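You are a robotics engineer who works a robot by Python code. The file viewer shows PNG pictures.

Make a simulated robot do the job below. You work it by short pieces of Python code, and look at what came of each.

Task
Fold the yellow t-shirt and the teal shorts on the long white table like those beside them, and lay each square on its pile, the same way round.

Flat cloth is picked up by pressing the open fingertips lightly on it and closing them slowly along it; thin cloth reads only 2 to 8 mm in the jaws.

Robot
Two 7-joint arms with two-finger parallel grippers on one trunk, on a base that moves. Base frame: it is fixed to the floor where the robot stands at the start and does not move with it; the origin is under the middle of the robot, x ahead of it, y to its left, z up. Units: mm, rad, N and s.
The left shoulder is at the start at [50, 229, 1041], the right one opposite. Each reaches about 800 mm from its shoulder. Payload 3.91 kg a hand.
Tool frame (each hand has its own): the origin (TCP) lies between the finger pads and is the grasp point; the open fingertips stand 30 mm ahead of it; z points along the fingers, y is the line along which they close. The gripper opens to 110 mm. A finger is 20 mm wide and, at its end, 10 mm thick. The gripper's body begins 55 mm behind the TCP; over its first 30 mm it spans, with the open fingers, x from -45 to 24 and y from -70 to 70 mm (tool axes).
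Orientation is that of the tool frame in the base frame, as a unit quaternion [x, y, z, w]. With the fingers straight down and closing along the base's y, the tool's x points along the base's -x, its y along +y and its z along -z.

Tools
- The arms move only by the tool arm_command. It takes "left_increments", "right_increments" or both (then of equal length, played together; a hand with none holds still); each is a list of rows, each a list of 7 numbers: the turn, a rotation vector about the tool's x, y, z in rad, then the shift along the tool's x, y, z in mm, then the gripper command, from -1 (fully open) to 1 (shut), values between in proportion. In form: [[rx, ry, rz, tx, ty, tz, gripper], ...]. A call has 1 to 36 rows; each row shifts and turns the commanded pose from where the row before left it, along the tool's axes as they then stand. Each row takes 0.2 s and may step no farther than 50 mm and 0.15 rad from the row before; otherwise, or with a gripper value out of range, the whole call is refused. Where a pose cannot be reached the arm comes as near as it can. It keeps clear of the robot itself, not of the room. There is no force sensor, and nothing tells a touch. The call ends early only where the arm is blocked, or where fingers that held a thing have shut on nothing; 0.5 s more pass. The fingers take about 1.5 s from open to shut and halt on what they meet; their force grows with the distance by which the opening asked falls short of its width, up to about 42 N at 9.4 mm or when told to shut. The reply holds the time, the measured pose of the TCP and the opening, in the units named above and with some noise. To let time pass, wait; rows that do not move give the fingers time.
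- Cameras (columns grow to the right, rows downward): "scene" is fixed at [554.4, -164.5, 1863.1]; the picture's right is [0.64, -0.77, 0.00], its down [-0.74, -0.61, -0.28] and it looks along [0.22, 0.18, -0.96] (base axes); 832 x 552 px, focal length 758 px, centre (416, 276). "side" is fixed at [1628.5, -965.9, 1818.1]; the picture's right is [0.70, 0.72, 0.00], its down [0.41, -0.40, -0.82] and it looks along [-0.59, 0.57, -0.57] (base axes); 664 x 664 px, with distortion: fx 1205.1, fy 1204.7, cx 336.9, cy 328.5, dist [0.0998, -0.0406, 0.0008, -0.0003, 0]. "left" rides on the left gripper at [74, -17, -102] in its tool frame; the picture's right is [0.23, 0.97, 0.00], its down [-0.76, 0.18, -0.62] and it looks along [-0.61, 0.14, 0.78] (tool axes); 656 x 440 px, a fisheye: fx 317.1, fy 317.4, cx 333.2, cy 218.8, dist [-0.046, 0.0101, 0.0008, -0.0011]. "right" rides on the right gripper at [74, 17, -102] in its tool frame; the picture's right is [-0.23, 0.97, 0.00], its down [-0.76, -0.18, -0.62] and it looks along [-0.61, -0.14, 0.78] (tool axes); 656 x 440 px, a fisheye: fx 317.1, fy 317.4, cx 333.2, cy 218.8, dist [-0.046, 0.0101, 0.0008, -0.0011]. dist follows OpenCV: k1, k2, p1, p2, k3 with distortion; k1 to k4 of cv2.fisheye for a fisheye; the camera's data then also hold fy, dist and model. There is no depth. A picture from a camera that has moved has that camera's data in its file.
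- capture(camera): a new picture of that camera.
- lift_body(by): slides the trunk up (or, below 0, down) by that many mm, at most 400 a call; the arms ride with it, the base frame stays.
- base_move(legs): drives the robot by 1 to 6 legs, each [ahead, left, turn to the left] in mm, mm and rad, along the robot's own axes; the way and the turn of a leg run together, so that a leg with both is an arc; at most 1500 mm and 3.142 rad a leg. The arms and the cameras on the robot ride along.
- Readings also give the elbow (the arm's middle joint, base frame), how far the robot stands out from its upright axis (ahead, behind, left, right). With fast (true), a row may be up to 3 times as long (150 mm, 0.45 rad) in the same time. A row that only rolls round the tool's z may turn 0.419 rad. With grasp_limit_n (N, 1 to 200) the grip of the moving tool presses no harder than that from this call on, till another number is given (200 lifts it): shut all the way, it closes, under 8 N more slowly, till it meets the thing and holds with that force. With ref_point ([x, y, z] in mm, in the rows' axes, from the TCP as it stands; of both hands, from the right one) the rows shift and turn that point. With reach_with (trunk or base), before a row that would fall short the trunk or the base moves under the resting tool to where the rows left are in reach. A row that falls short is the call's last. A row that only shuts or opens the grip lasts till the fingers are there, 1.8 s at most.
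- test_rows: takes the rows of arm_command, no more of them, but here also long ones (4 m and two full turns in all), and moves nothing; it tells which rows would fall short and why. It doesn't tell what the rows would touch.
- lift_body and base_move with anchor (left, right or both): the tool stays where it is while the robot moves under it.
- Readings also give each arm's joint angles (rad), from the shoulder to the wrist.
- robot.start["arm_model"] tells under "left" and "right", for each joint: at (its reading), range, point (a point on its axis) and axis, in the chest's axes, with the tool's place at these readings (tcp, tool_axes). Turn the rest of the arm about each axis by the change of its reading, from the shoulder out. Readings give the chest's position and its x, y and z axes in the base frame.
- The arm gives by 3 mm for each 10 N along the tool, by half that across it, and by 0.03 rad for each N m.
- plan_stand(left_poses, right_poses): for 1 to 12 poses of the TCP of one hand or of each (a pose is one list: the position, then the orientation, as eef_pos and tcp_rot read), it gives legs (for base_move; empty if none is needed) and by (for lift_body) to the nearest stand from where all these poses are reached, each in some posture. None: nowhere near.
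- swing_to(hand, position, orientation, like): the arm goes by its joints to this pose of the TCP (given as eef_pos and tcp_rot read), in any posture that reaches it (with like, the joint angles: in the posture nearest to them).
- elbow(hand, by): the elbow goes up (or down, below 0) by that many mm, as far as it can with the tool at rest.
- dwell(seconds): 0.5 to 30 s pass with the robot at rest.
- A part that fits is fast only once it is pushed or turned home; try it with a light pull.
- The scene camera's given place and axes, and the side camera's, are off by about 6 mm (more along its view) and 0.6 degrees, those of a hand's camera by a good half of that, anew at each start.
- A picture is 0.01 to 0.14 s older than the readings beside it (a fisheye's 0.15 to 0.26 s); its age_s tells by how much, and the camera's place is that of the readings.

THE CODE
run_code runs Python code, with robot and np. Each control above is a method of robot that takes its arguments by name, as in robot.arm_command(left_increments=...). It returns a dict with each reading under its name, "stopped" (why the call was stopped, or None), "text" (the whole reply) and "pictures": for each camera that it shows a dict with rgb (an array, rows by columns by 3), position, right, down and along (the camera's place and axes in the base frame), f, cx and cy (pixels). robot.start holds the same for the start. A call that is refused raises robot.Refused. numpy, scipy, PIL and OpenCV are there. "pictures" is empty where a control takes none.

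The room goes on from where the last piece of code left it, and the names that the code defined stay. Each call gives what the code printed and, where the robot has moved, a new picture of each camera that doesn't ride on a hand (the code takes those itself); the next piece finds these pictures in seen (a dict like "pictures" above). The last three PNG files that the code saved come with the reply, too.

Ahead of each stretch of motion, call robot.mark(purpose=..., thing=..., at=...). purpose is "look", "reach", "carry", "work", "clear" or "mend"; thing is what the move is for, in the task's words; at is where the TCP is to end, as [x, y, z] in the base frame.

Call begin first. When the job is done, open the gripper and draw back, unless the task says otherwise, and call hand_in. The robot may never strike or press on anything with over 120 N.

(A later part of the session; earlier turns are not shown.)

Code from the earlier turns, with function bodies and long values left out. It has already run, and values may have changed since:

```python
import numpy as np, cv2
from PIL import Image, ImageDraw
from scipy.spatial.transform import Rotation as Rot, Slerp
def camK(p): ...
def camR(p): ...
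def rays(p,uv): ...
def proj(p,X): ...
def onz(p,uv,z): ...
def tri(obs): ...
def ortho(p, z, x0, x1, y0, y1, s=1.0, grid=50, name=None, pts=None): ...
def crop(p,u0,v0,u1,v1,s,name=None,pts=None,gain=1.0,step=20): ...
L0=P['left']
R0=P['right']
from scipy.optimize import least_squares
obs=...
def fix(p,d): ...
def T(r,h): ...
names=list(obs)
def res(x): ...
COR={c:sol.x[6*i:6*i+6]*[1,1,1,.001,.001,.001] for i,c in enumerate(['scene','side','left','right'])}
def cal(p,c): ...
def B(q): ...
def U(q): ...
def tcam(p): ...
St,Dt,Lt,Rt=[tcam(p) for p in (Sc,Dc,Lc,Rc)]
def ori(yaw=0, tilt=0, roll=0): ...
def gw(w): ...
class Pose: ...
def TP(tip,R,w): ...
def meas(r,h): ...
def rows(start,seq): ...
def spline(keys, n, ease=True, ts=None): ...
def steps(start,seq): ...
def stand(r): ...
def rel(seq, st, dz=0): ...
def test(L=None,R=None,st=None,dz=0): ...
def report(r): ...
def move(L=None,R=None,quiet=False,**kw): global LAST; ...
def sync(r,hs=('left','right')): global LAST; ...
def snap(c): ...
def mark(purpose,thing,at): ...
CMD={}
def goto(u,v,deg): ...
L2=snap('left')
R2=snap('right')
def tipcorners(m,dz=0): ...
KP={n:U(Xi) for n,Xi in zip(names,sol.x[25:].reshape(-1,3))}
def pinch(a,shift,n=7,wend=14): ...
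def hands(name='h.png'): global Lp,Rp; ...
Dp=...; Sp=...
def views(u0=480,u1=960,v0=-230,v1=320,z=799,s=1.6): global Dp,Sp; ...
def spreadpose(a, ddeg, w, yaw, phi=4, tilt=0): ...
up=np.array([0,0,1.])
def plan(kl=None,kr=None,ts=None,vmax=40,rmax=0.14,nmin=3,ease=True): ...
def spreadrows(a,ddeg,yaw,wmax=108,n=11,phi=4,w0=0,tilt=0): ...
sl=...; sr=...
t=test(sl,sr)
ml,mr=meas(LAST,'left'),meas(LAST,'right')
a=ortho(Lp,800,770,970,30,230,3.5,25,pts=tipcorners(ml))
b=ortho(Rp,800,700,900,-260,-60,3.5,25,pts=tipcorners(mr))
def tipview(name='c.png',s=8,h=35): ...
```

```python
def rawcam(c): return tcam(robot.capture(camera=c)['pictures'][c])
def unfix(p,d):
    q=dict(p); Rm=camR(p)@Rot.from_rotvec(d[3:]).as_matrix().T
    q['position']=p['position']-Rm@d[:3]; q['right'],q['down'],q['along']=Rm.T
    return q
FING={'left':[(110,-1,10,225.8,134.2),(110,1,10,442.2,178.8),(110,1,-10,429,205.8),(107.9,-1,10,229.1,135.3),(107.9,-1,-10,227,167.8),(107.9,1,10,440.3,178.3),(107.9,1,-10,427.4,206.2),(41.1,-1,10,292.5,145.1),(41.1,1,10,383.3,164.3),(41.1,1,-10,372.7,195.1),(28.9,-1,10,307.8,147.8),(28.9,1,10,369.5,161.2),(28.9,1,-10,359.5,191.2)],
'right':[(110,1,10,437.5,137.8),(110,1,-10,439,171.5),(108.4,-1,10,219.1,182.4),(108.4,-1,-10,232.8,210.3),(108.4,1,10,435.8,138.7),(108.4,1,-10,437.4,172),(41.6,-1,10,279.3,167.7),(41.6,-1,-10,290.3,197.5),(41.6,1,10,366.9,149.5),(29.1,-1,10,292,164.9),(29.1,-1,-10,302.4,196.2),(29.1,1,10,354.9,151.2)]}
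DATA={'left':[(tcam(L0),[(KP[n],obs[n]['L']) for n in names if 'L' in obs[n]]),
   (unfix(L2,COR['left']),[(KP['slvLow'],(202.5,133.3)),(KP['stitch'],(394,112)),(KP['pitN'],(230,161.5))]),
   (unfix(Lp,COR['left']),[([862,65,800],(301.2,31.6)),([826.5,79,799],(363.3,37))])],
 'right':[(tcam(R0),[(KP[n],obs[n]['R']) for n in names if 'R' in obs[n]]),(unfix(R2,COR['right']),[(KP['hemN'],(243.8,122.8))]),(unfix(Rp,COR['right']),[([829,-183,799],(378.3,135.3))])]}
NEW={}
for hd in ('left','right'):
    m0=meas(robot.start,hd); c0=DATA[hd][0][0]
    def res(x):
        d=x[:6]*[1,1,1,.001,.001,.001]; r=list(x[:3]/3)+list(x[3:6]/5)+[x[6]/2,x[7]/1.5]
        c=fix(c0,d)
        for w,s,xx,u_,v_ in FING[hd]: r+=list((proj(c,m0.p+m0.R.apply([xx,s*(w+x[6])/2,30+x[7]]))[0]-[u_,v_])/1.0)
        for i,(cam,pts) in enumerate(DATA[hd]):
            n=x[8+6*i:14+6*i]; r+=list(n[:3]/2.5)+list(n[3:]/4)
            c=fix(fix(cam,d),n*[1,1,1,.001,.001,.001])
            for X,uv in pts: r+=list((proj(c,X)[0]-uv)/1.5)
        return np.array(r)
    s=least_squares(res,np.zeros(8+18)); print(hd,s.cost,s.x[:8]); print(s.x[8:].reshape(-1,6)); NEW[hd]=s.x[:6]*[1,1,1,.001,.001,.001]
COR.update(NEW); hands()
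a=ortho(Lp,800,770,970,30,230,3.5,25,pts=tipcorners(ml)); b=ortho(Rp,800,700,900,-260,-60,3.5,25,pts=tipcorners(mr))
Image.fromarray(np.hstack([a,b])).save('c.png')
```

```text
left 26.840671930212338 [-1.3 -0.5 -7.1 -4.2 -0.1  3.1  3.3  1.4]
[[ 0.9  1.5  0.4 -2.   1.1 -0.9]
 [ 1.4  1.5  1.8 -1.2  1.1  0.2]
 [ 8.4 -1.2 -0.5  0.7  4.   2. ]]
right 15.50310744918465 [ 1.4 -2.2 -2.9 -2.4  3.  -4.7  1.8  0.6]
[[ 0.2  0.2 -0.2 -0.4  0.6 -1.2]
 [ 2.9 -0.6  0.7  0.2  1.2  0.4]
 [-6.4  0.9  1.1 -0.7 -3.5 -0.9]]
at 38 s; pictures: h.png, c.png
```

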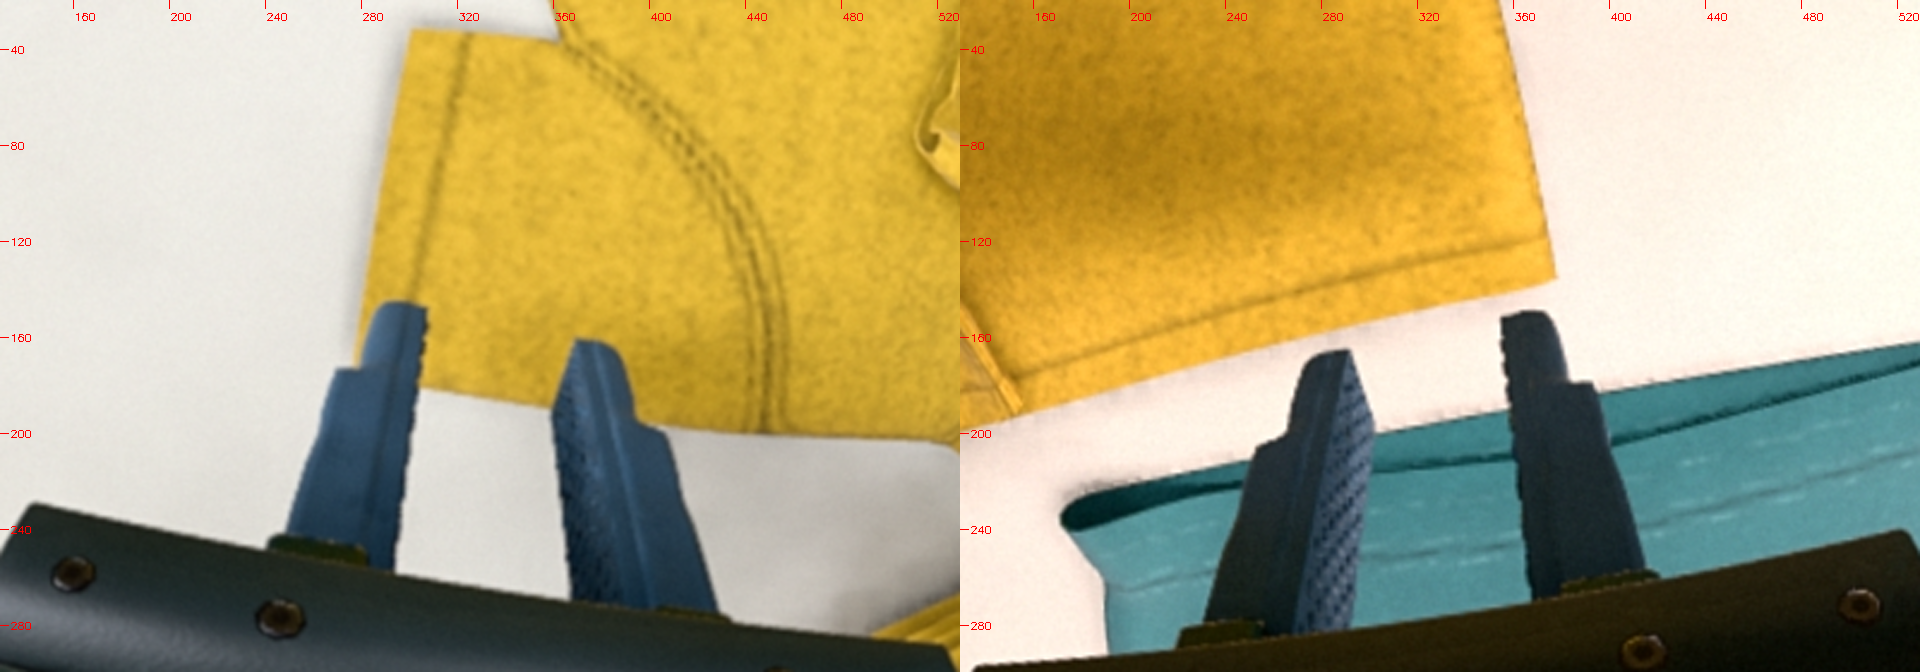

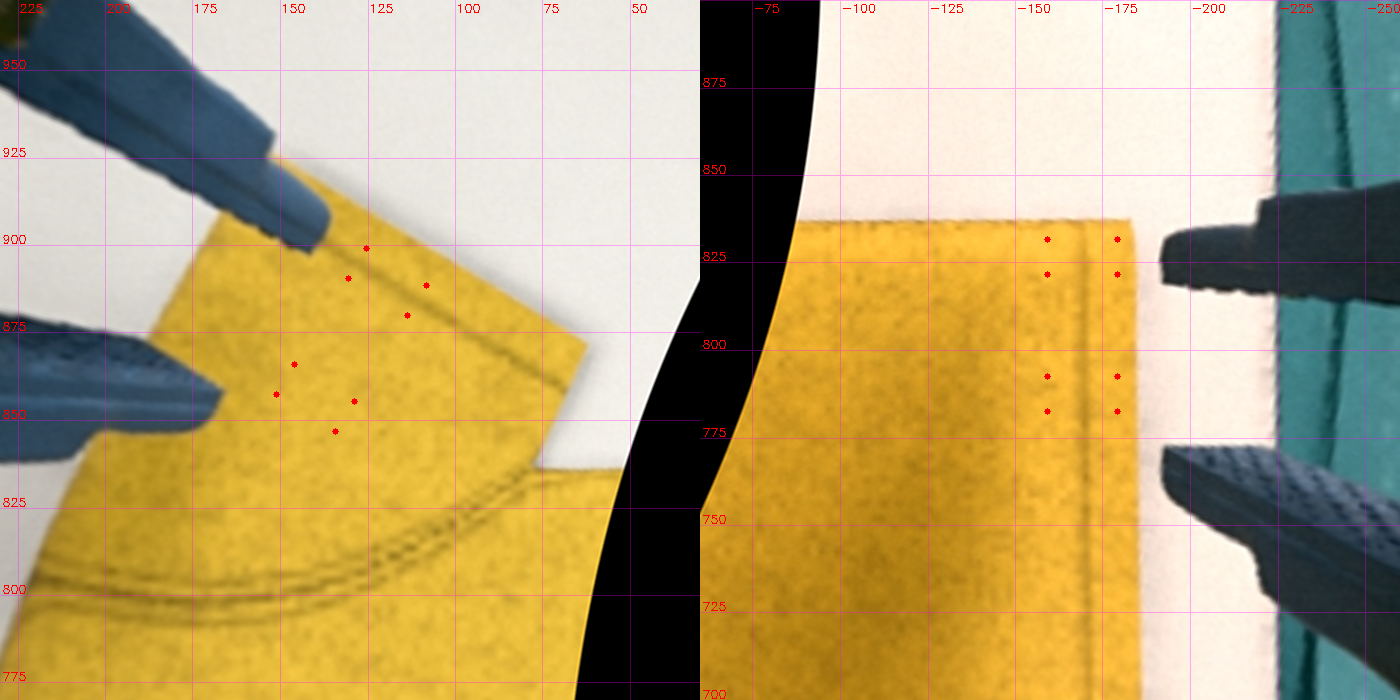

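```python
for hd in ('left','right'):
    m0=meas(robot.start,hd); c0=DATA[hd][0][0]; DATA[hd]=DATA[hd][:2]
    def res(x):
        d=x[:6]*[1,1,1,.001,.001,.001]; r=list(x[:3]/3)+list(x[3:6]/5)+[x[6]/2,x[7]/1.5]
        c=fix(c0,d)
        for w,s,xx,u_,v_ in FING[hd]: r+=list((proj(c,m0.p+m0.R.apply([xx,s*(w+x[6])/2,30+x[7]]))[0]-[u_,v_])/1.0)
        for i,(cam,pts) in enumerate(DATA[hd]):
            n=x[8+6*i:14+6*i]; r+=list(n[:3]/2.5)+list(n[3:]/4)
            c=fix(fix(cam,d),n*[1,1,1,.001,.001,.001])
            for X,uv in pts: r+=list((proj(c,X)[0]-uv)/1.5)
        return np.array(r)
    s=least_squares(res,np.zeros(8+12)); print(hd,s.cost,s.x[:8]); COR[hd]=s.x[:6]*[1,1,1,.001,.001,.001]
for h in CMD: CMD[h].w=30
gl=TP([876,128,796.5],ori(58),30); gr=TP([805,-170,796.5],ori(-90),30)
sl=spline([CMD['left'],TP(gl.tip+20*up,gl.R,30),gl],7,ts=[0,1,2]); sr=spline([CMD['right'],TP(gr.tip+20*up,gr.R,30),gr],7,ts=[0,1,2])
mark('reach','yellow t-shirt',gl.p)
r=move(sl,sr); hands()
```

```text
left 18.88687779043216 [-1.2 -0.5 -7.1 -4.5 -0.7  2.5  3.2  1.3]
right 11.034298876174184 [ 1.2 -2.1 -3.  -2.1  3.8 -4.4  1.9  0.5]
t 40.1 stopped None stand [285.   10.9  -0.5] chest z 1041.2
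left tip [874.5 127.9 799.5] z-axis [   0.    0. -100.] y-axis [-85.  53.   0.] w 28.9 | err [-1.5 -0.1  3. ] rot 0.003 | q [1.75, 0.24, -2.04, 1.0, -1.19, 1.32, -1.45] elb [ 635.1  295.8 1086.1]
right tip [ 803.5 -170.2  799.5] z-axis [   0.   -0. -100.] y-axis [100.   0.   0.] w 29.1 | err [-1.5 -0.2  3. ] rot 0.003 | q [1.9, 0.53, -2.14, 1.49, -1.24, 1.21, -0.76] elb [ 594.9 -361.6 1118.8]
at 40 s; pictures: scene, side, h.png
```

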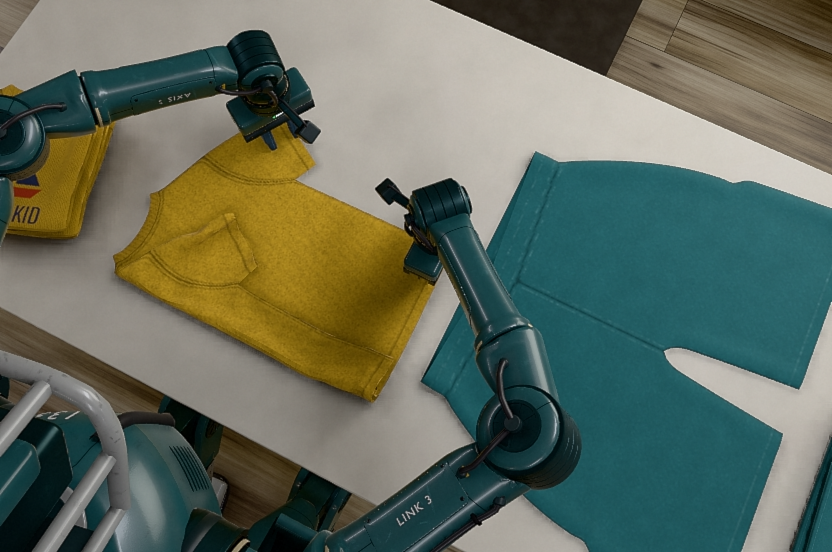

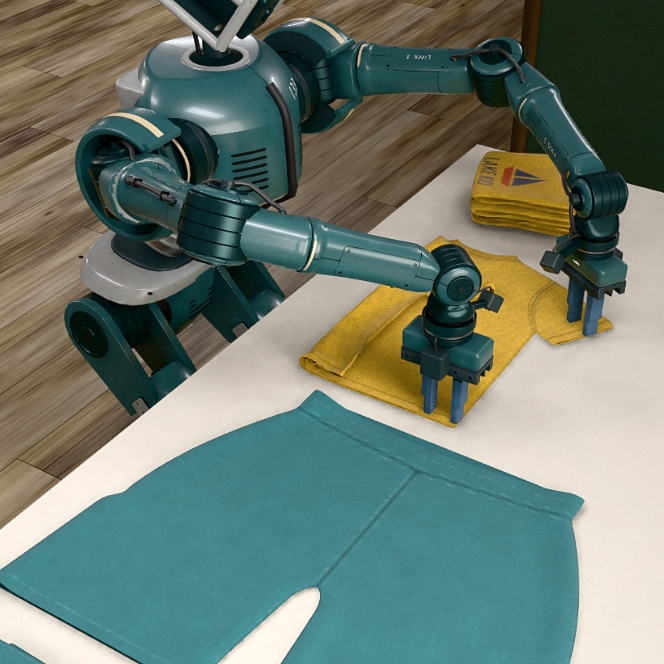

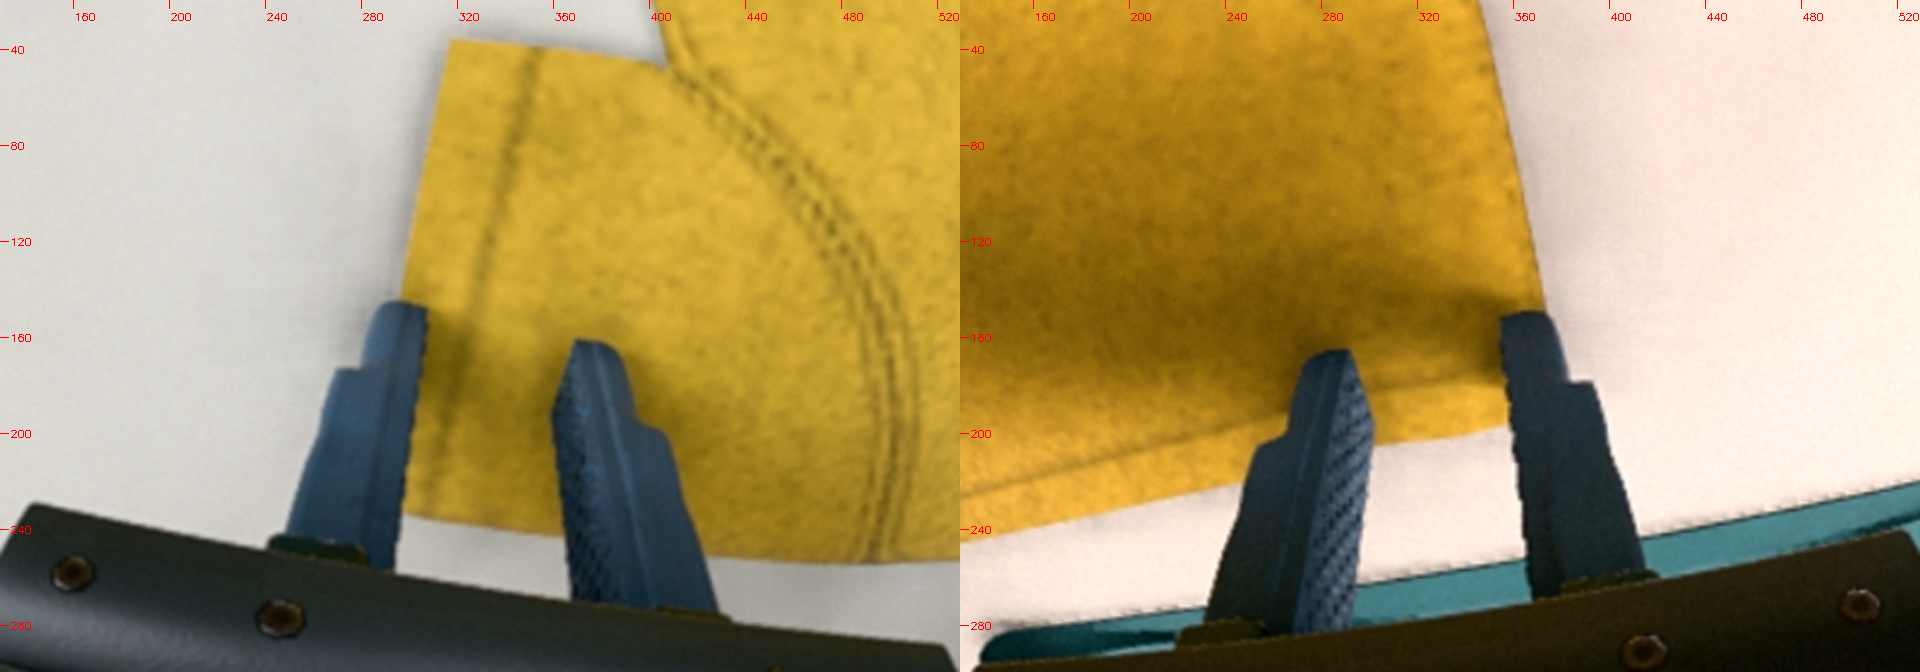

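```python
for h in CMD: CMD[h].p[0]-=1.5
mark('work','yellow t-shirt',CMD['left'].p)
r=move(pinch(CMD['left'],[-10,6.3,0],n=4),pinch(CMD['right'],[-12,0,0],n=4)); hands()
```

```text
t 41.4 stopped None stand [285.   10.9  -0.4] chest z 1041.1
left tip [865.  134.3 799.6] z-axis [   0.   -0. -100.] y-axis [-85.  53.  -1.] w 4.9 | err [ 0.5 -0.   3.1] rot 0.006 | q [1.77, 0.29, -2.04, 1.09, -1.2, 1.3, -1.42] elb [ 631.2  310.2 1091.1]
right tip [ 793.1 -169.4  800. ] z-axis [   1.    0. -100.] y-axis [100.  -0.   1.] w 5.2 | err [1.6 0.6 3.5] rot 0.007 | q [1.91, 0.56, -2.15, 1.55, -1.26, 1.2, -0.72] elb [ 590.4 -367.6 1122.2]
at 41 s; pictures: scene, side, h.png
```

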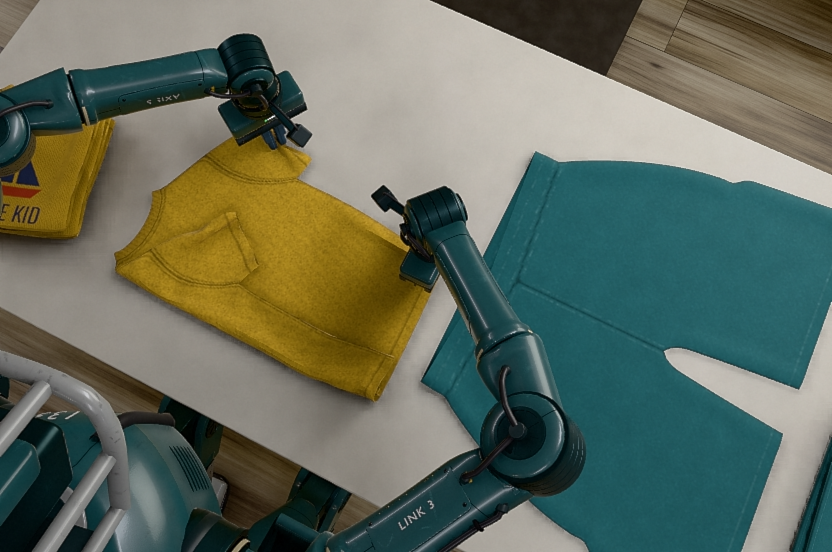

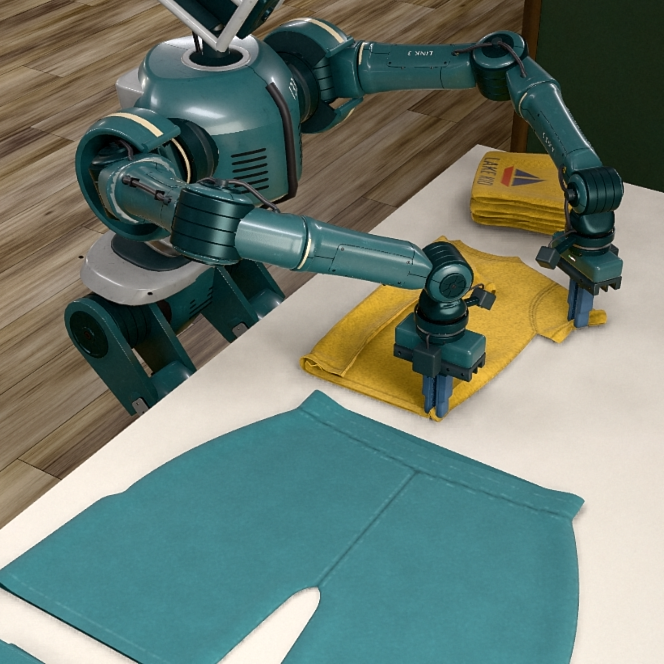

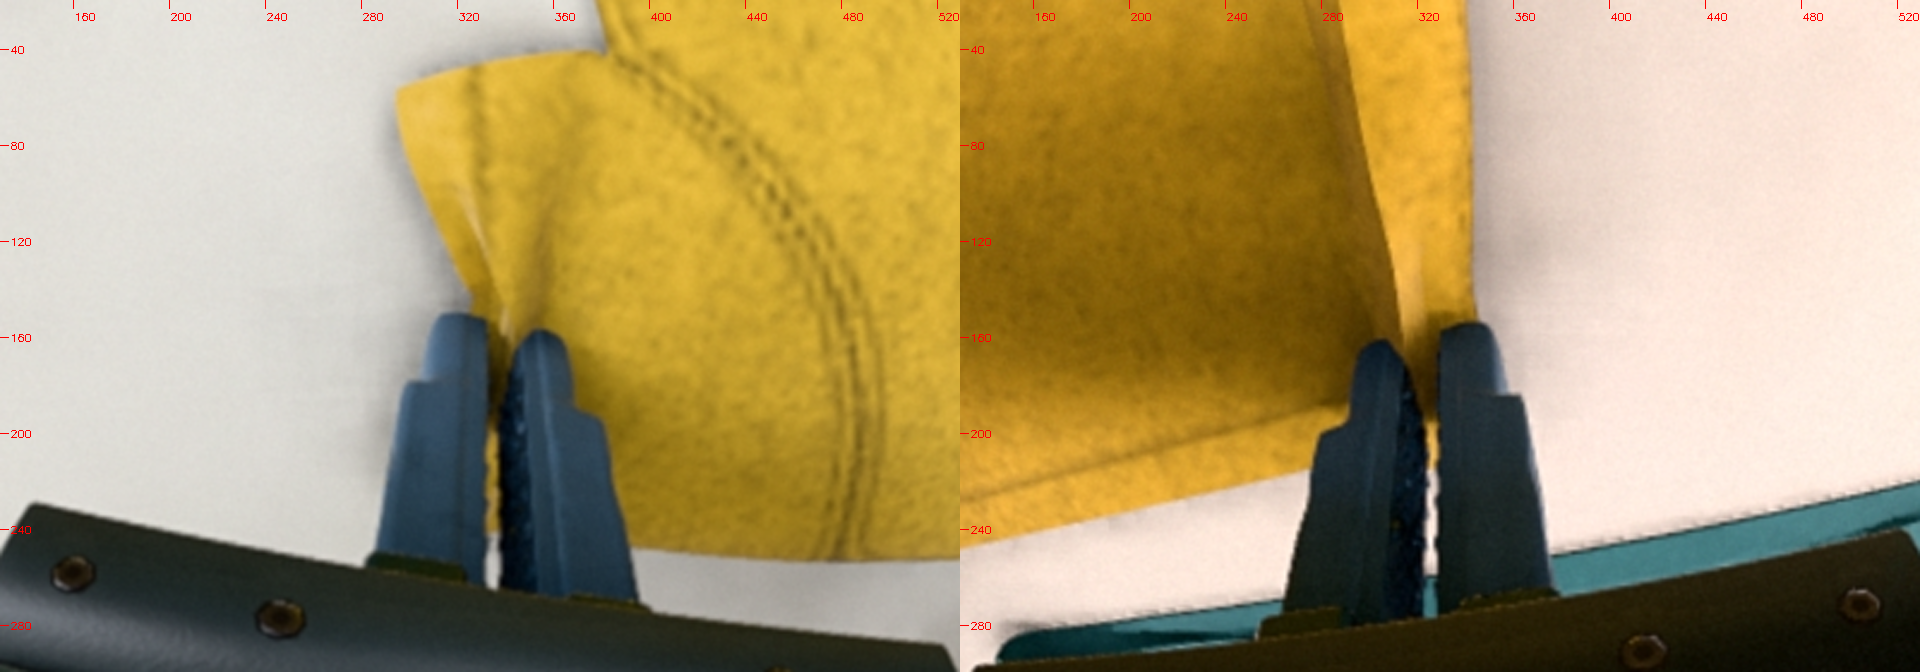

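```python
a=CMD['left']; b=CMD['right']
kl=[a,TP([846,135,846],ori(64,0,-6),0),TP([795,136,880],ori(80,0,-15),0),TP([738,136,880],ori(97,0,-24),0),TP([690,136,856],ori(112,0,-31),0),TP([661,136,830],ori(121,0,-35),0)]
kr=[b,TP([785,-170,819],ori(-90,0,8),0),TP([765,-170,833],ori(-90,0,18),0),TP([746,-170,833],ori(-90,0,28),0),TP([734,-170,828],ori(-90,0,35),0),TP([727,-170,823],ori(-90,0,38),0)]
sl,sr=plan(kl,kr,ts=[0,1,2.1,3.2,4.2,5],vmax=24)
t=test(sl,sr); print(len(sl),t)
if t.startswith('every'):
    mark('work','yellow t-shirt',sl[-1].p)
    r=move(sl,sr); hands(); views()
```

```text
17 every row is in reach
t 45.3 stopped None stand [285.   10.9  -0.5] chest z 1040.9
left tip [661.2 136.  830.2] z-axis [ 49.  29. -82.] y-axis [-70. -42. -57.] w 3.4 | err [0.2 0.  0.2] rot 0.003 | q [2.18, 0.23, -2.22, 2.33, -1.81, 1.33, 1.0] elb [ 589.7  295.4 1207. ]
right tip [ 728.  -170.2  824.4] z-axis [ 62.  -0. -79.] y-axis [79. -0. 62.] w 4.9 | err [ 1.  -0.2  1.4] rot 0.006 | q [1.97, 0.85, -2.19, 2.36, -2.32, 1.18, 0.15] elb [ 534.  -439.9 1114.9]
at 45 s; pictures: scene, side, h.png, a.png
```

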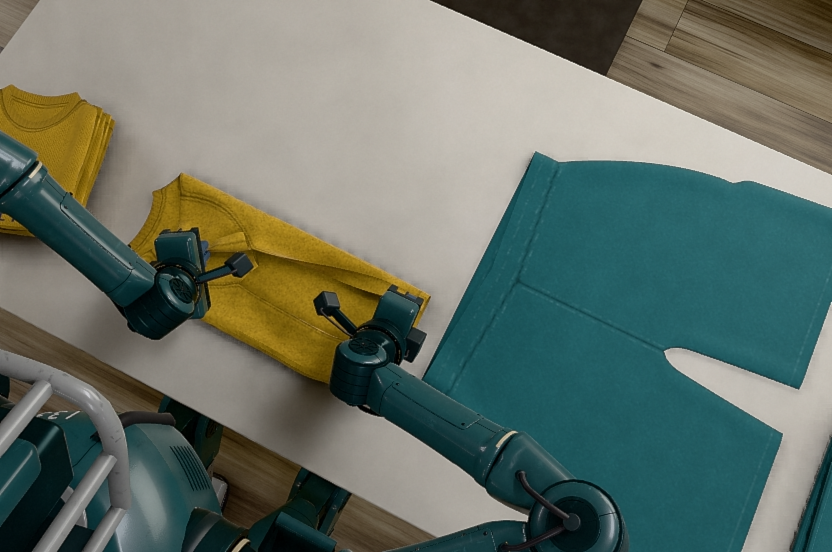

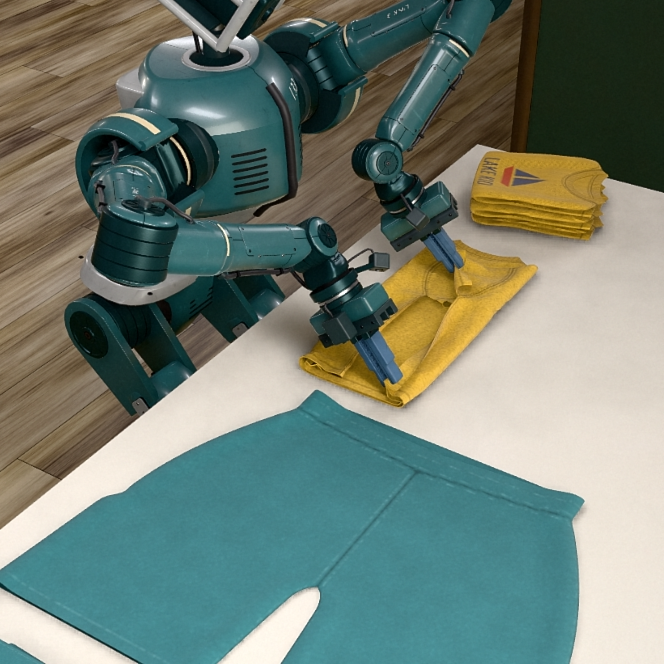

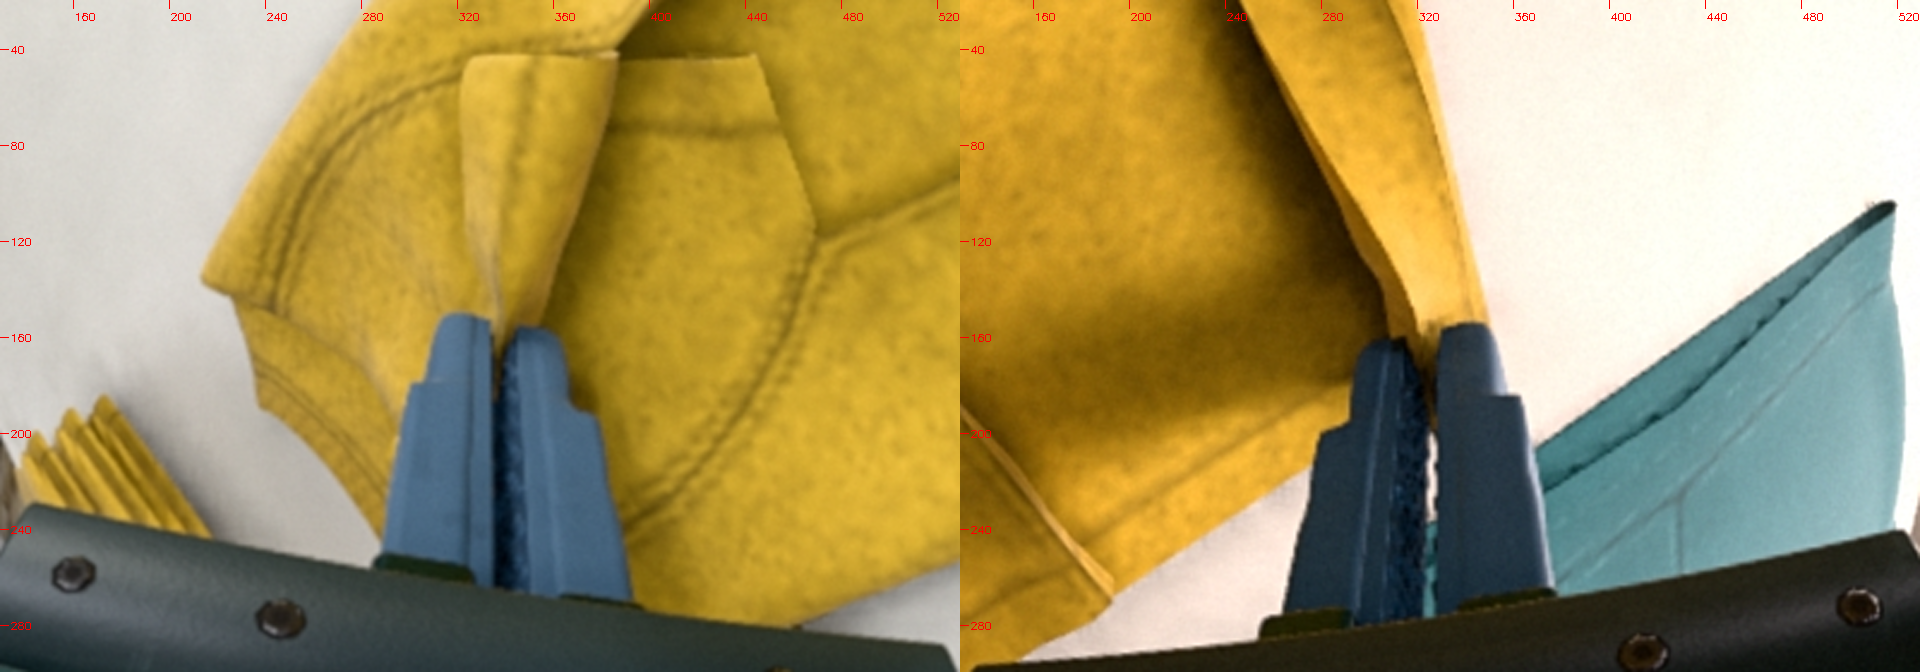

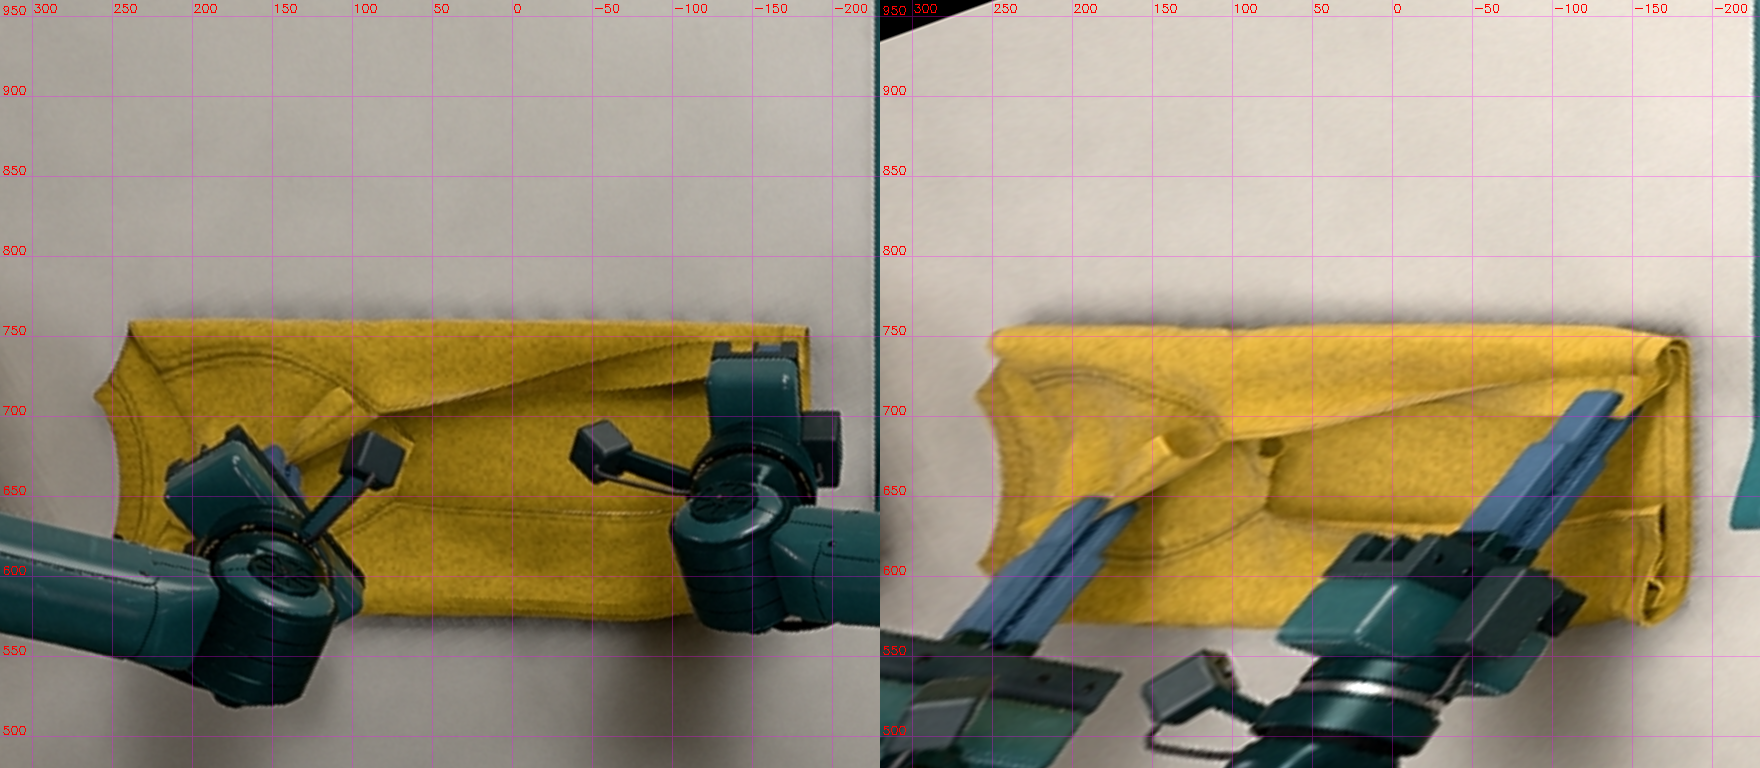

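```python
a=CMD['left']; b=CMD['right']
sl=spline([a,TP([640,136,822],ori(121,0,-35),0)],4); sr=spline([b,TP([710,-170,815],ori(-90,0,38),0)],4)
a2,b2=sl[-1],sr[-1]
ol=[Pose(a2.p,a2.R,18)]; orr=[Pose(b2.p,b2.R,18)]
cl,cr=plan([ol[0],TP([622,127,842],ori(120,0,-28),18),TP([660,135,872],ori(118,0,-5),14)],[orr[0],TP([692,-170,836],ori(-90,0,30),18),TP([710,-150,866],ori(-100,0,6),14)],ts=[0,1,2.6],rmax=0.1)
t=test(sl+ol+cl,sr+orr+cr); print(t)
if t.startswith('every'):
    mark('work','yellow t-shirt',sl[-1].p); r=move(sl,sr,quiet=True)
    mark('clear','yellow t-shirt',cl[-1].p); r=move(ol+cl,orr+cr); hands(); views(500,820)
```

```text
every row is in reach
t 49.5 stopped None stand [285.   10.9  -0.5] chest z 1040.7
left tip [660.2 135.3 872.9] z-axis [   8.    4. -100.] y-axis [-88. -47.  -9.] w 15.3 | err [0.2 0.3 0.9] rot 0.003 | q [2.18, 0.6, -2.06, 2.12, -1.28, 1.25, 0.28] elb [ 558.   399.5 1185.1]
right tip [ 710.8 -150.   866.8] z-axis [ 10.  -2. -99.] y-axis [ 98. -17.  10.] w 15.1 | err [0.8 0.  0.8] rot 0.003 | q [2.06, 0.71, -2.01, 1.99, -1.38, 1.31, -0.22] elb [ 551.2 -406.8 1148.9]
at 49 s; pictures: scene, side, h.png, a.png
```

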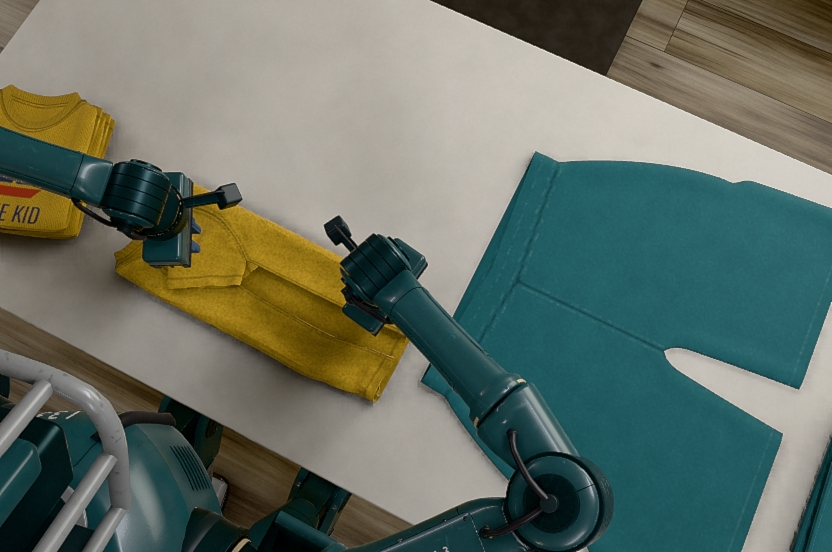

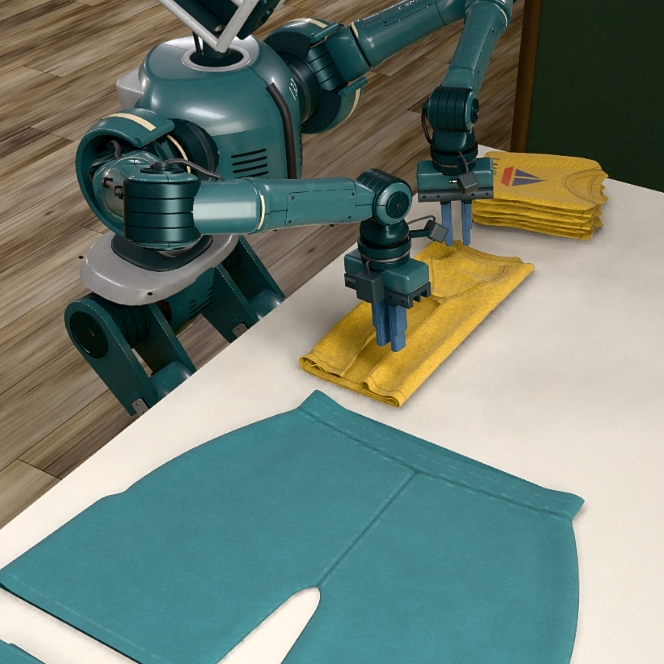

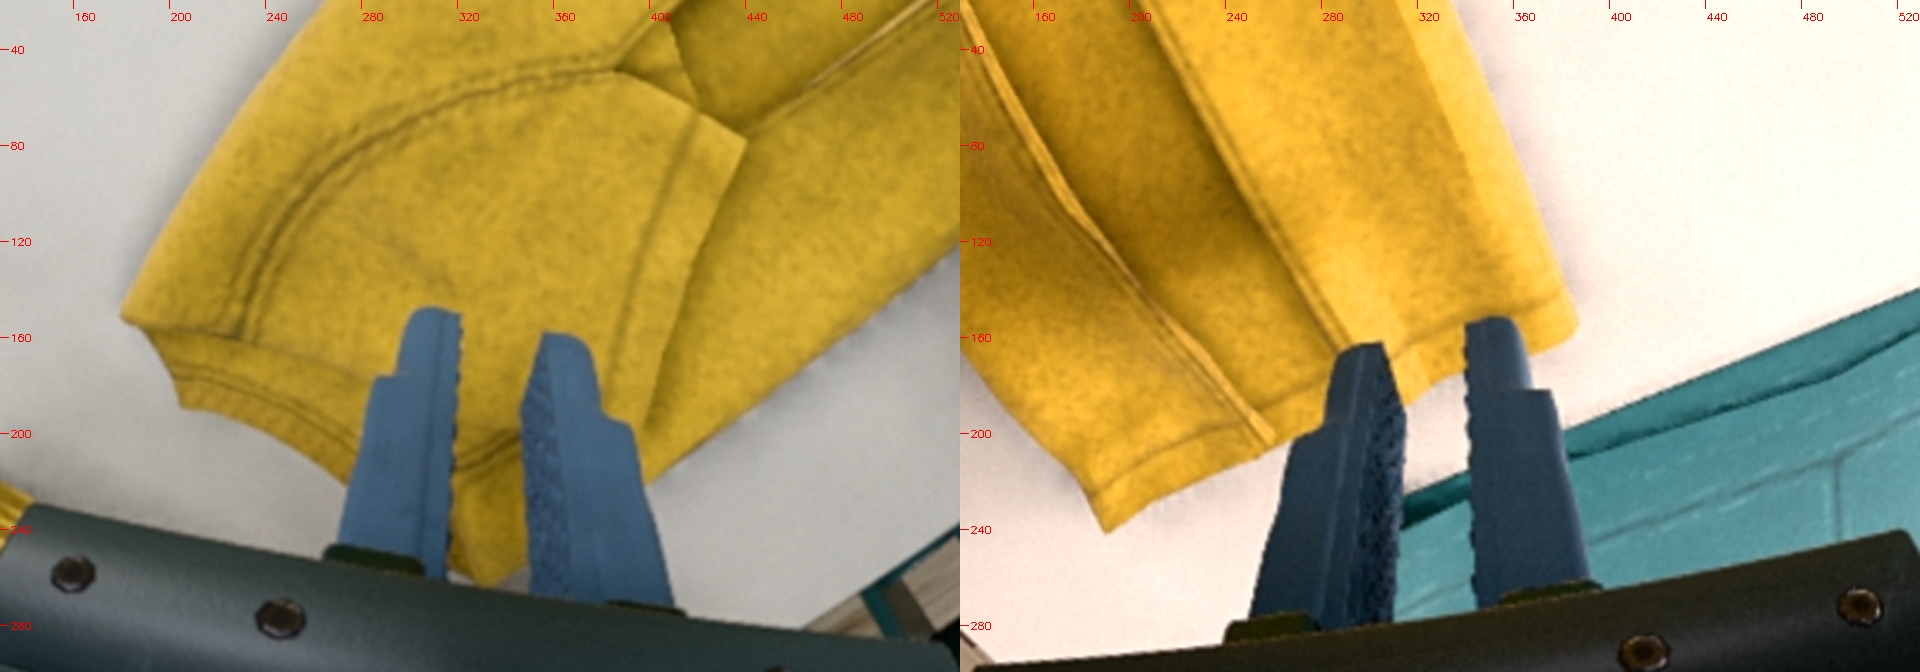

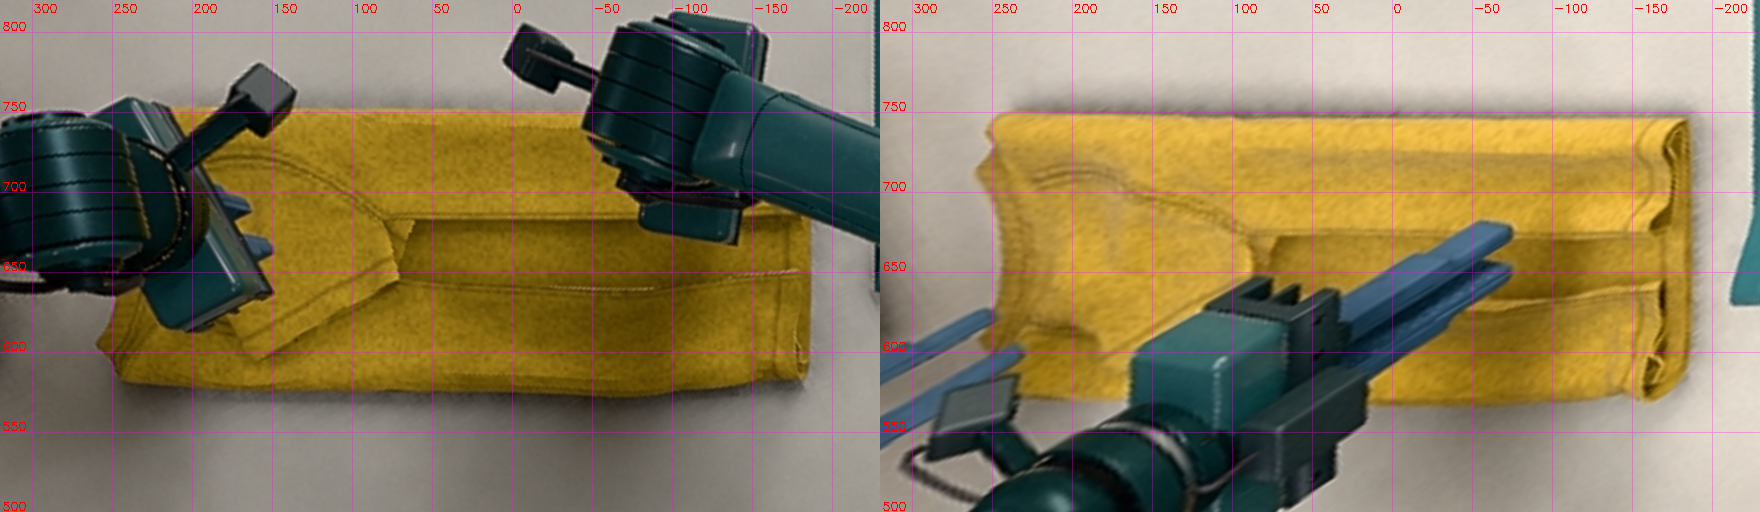

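```python
for nm,s_,d_ in [('tipL',(10.8,84),(607.5,175.7)),('tipR',(75.8,91.3),(604,202.3)),('hem top shirt',(102,109),(590.5,216.3)),('hem 2nd',(110.5,115),(589,229)),('hem 3rd',(114.5,121),(588.5,239.3)),('neck low',(31,131),(561.5,181)),('D',(33,222),(477,183.5))]:
    print(nm,*tri([(St,s_),(Dt,d_)]))
crop(St,0,70,130,250,7,'b.png',gain=1.3)
crop(unfix(L2,NEW['left']),440,170,656,320,7,'c.png');
```

```text
tipL [755.7 519.9 844.1] [np.float64(0.8), np.float64(0.8)]
tipR [788.4 424.3 845.9] [np.float64(1.2), np.float64(1.2)]
hem top shirt [783.8 378.4 839.2] [np.float64(0.3), np.float64(0.3)]
hem 2nd [786.3 374.1 818.4] [np.float64(0.9), np.float64(0.9)]
hem 3rd [786.6 376.8 797.3] [np.float64(0.4), np.float64(0.4)]
neck low [703.1 442.  853.4] [np.float64(0.4), np.float64(0.4)]
D [586.3 358.1 853.5] [np.float64(1.1), np.float64(1.1)]
at 49 s; pictures: b.png, c.png
```

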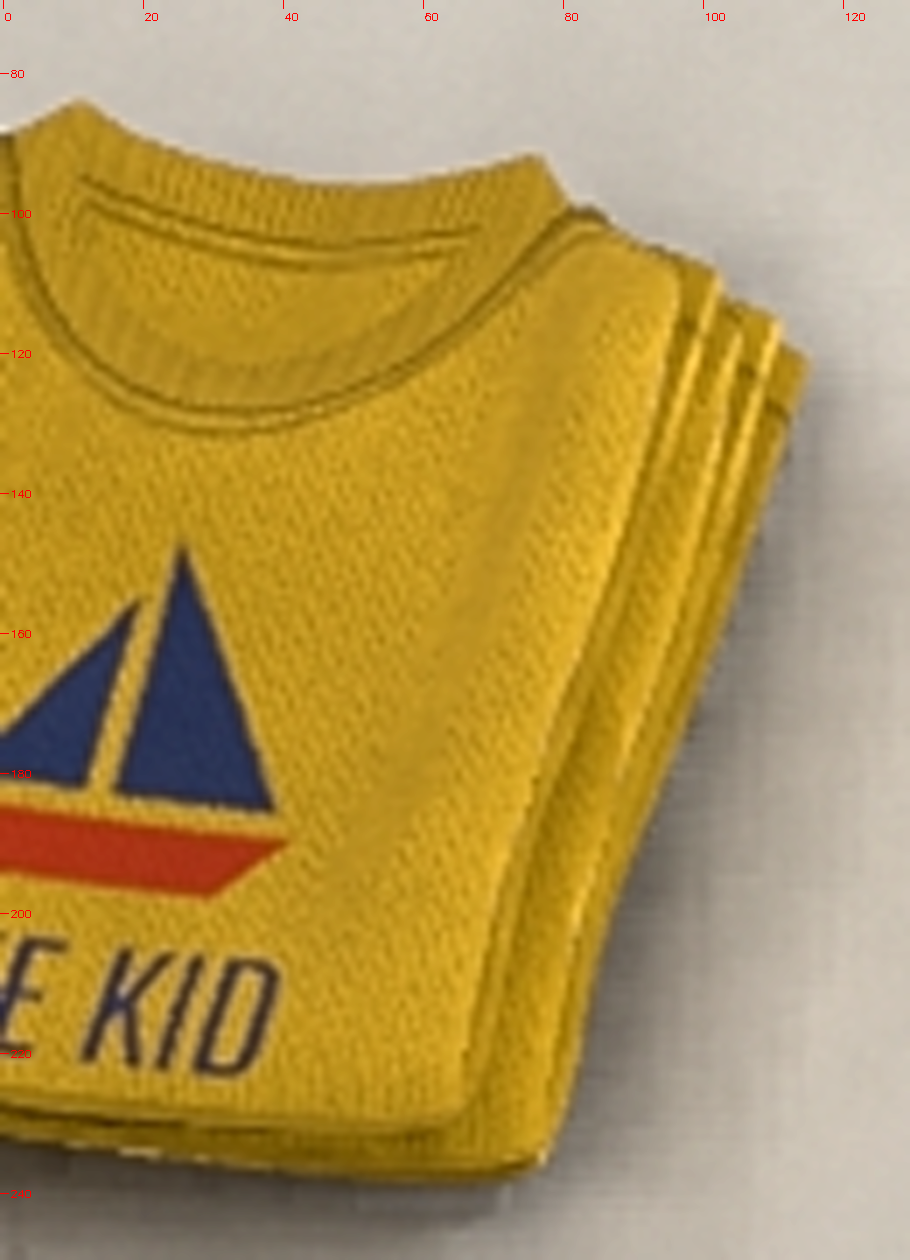

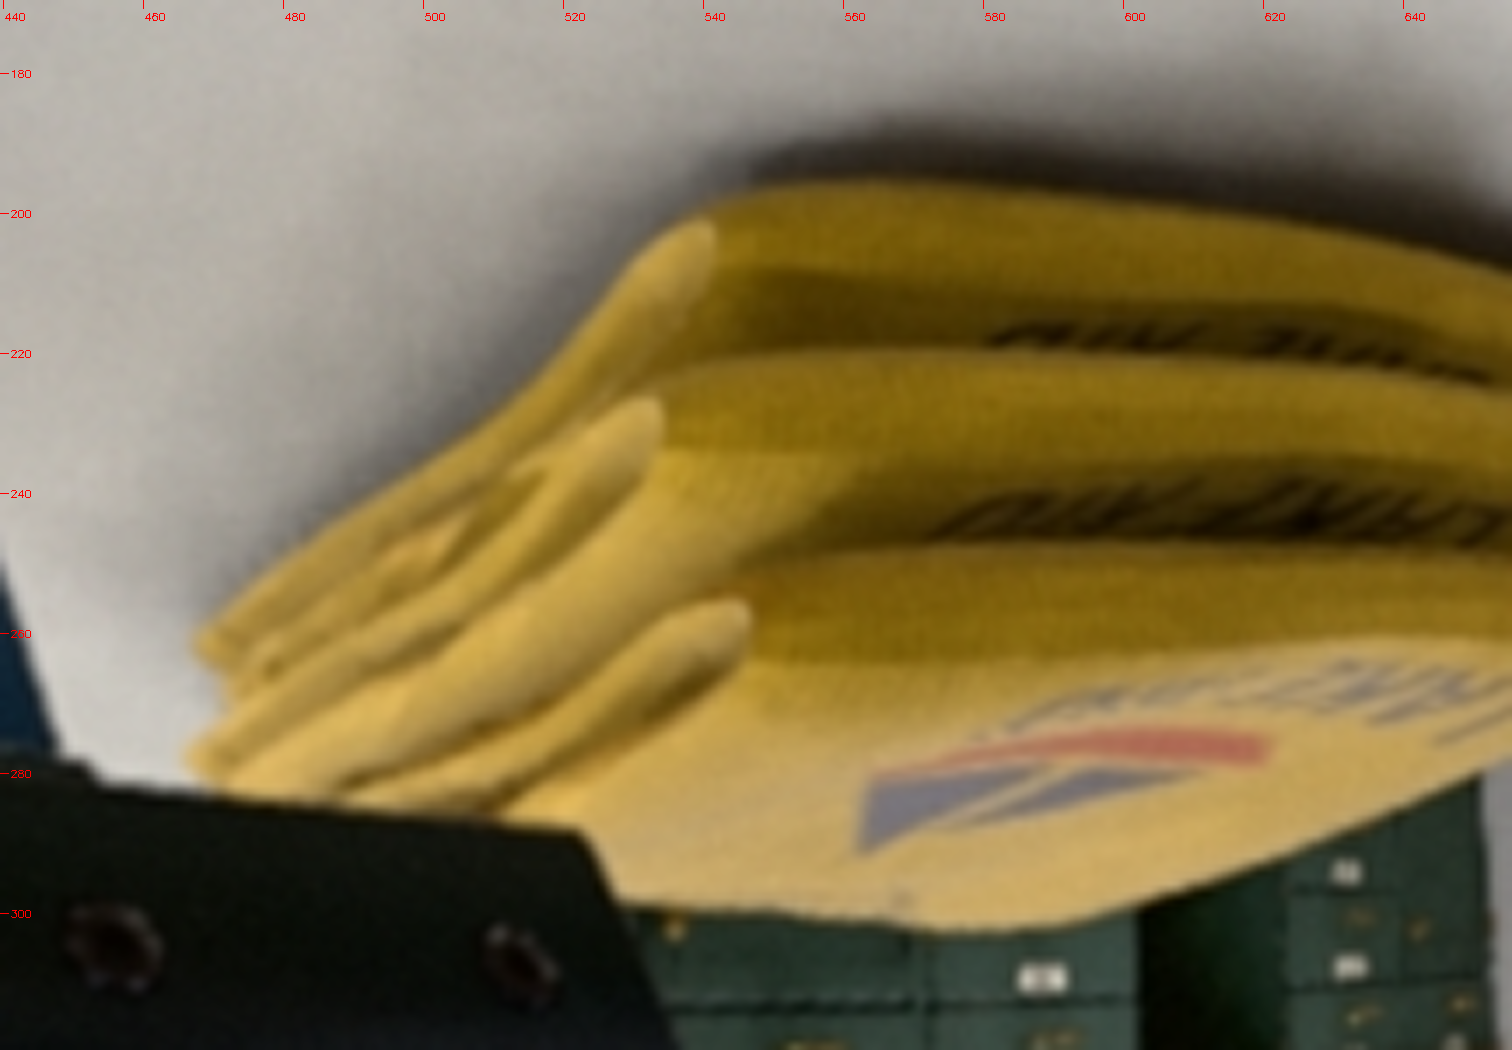

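```python
def oriw(yaw,tilt,lean):   # lean>0: fingers point to +v, about the table's u axis
    return Rot.from_euler('x',lean,degrees=True)*ori(yaw,tilt)
def halfkeys(u,yaw,tilt,vend=192,lean=-28):
    return [TP([u,-158,800.5],oriw(yaw,tilt,0),38),TP([u,-143,800.5],oriw(yaw,tilt,0),0),TP([u,-112,868],oriw(yaw,tilt,lean*.15),0),TP([u,-40,918],oriw(yaw,tilt,lean*.4),0),TP([u,55,920],oriw(yaw,tilt,lean*.65),0),TP([u,140,882],oriw(yaw,tilt,lean*.9),0),TP([u,vend,838],oriw(yaw,tilt,lean),0)]
KL=halfkeys(722,180,9); KR=halfkeys(605,0,9)
a=CMD['left']; b=CMD['right']
sr1,=plan(None,[b,TP([640,-165,868],ori(-45,5),30),TP([605,-158,845],ori(0,9),38)],rmax=0.149)[1:]
print(len(sr1))
print(test([TP([722,-20,880],ori(150,5),30),TP([722,-158,845],ori(180,9),38)]+KL,[TP([640,-165,868],ori(-45,5),30),TP([605,-158,845],ori(0,9),38)]+KR))
```

```text
15
right hand would fall short: row 8, 9 (row 8: joint 2 at its end (1 is at the shoulder); short by 9.0 mm and 0.017 rad; no clear posture reaches the last pose from here; it does with the base 0.0 mm ahead and 100.0 to the left and the trunk moved by 150.0; with reach_with the robot looks for a place from which the rows are in reach)
at 49 s; pictures: scene, side
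```

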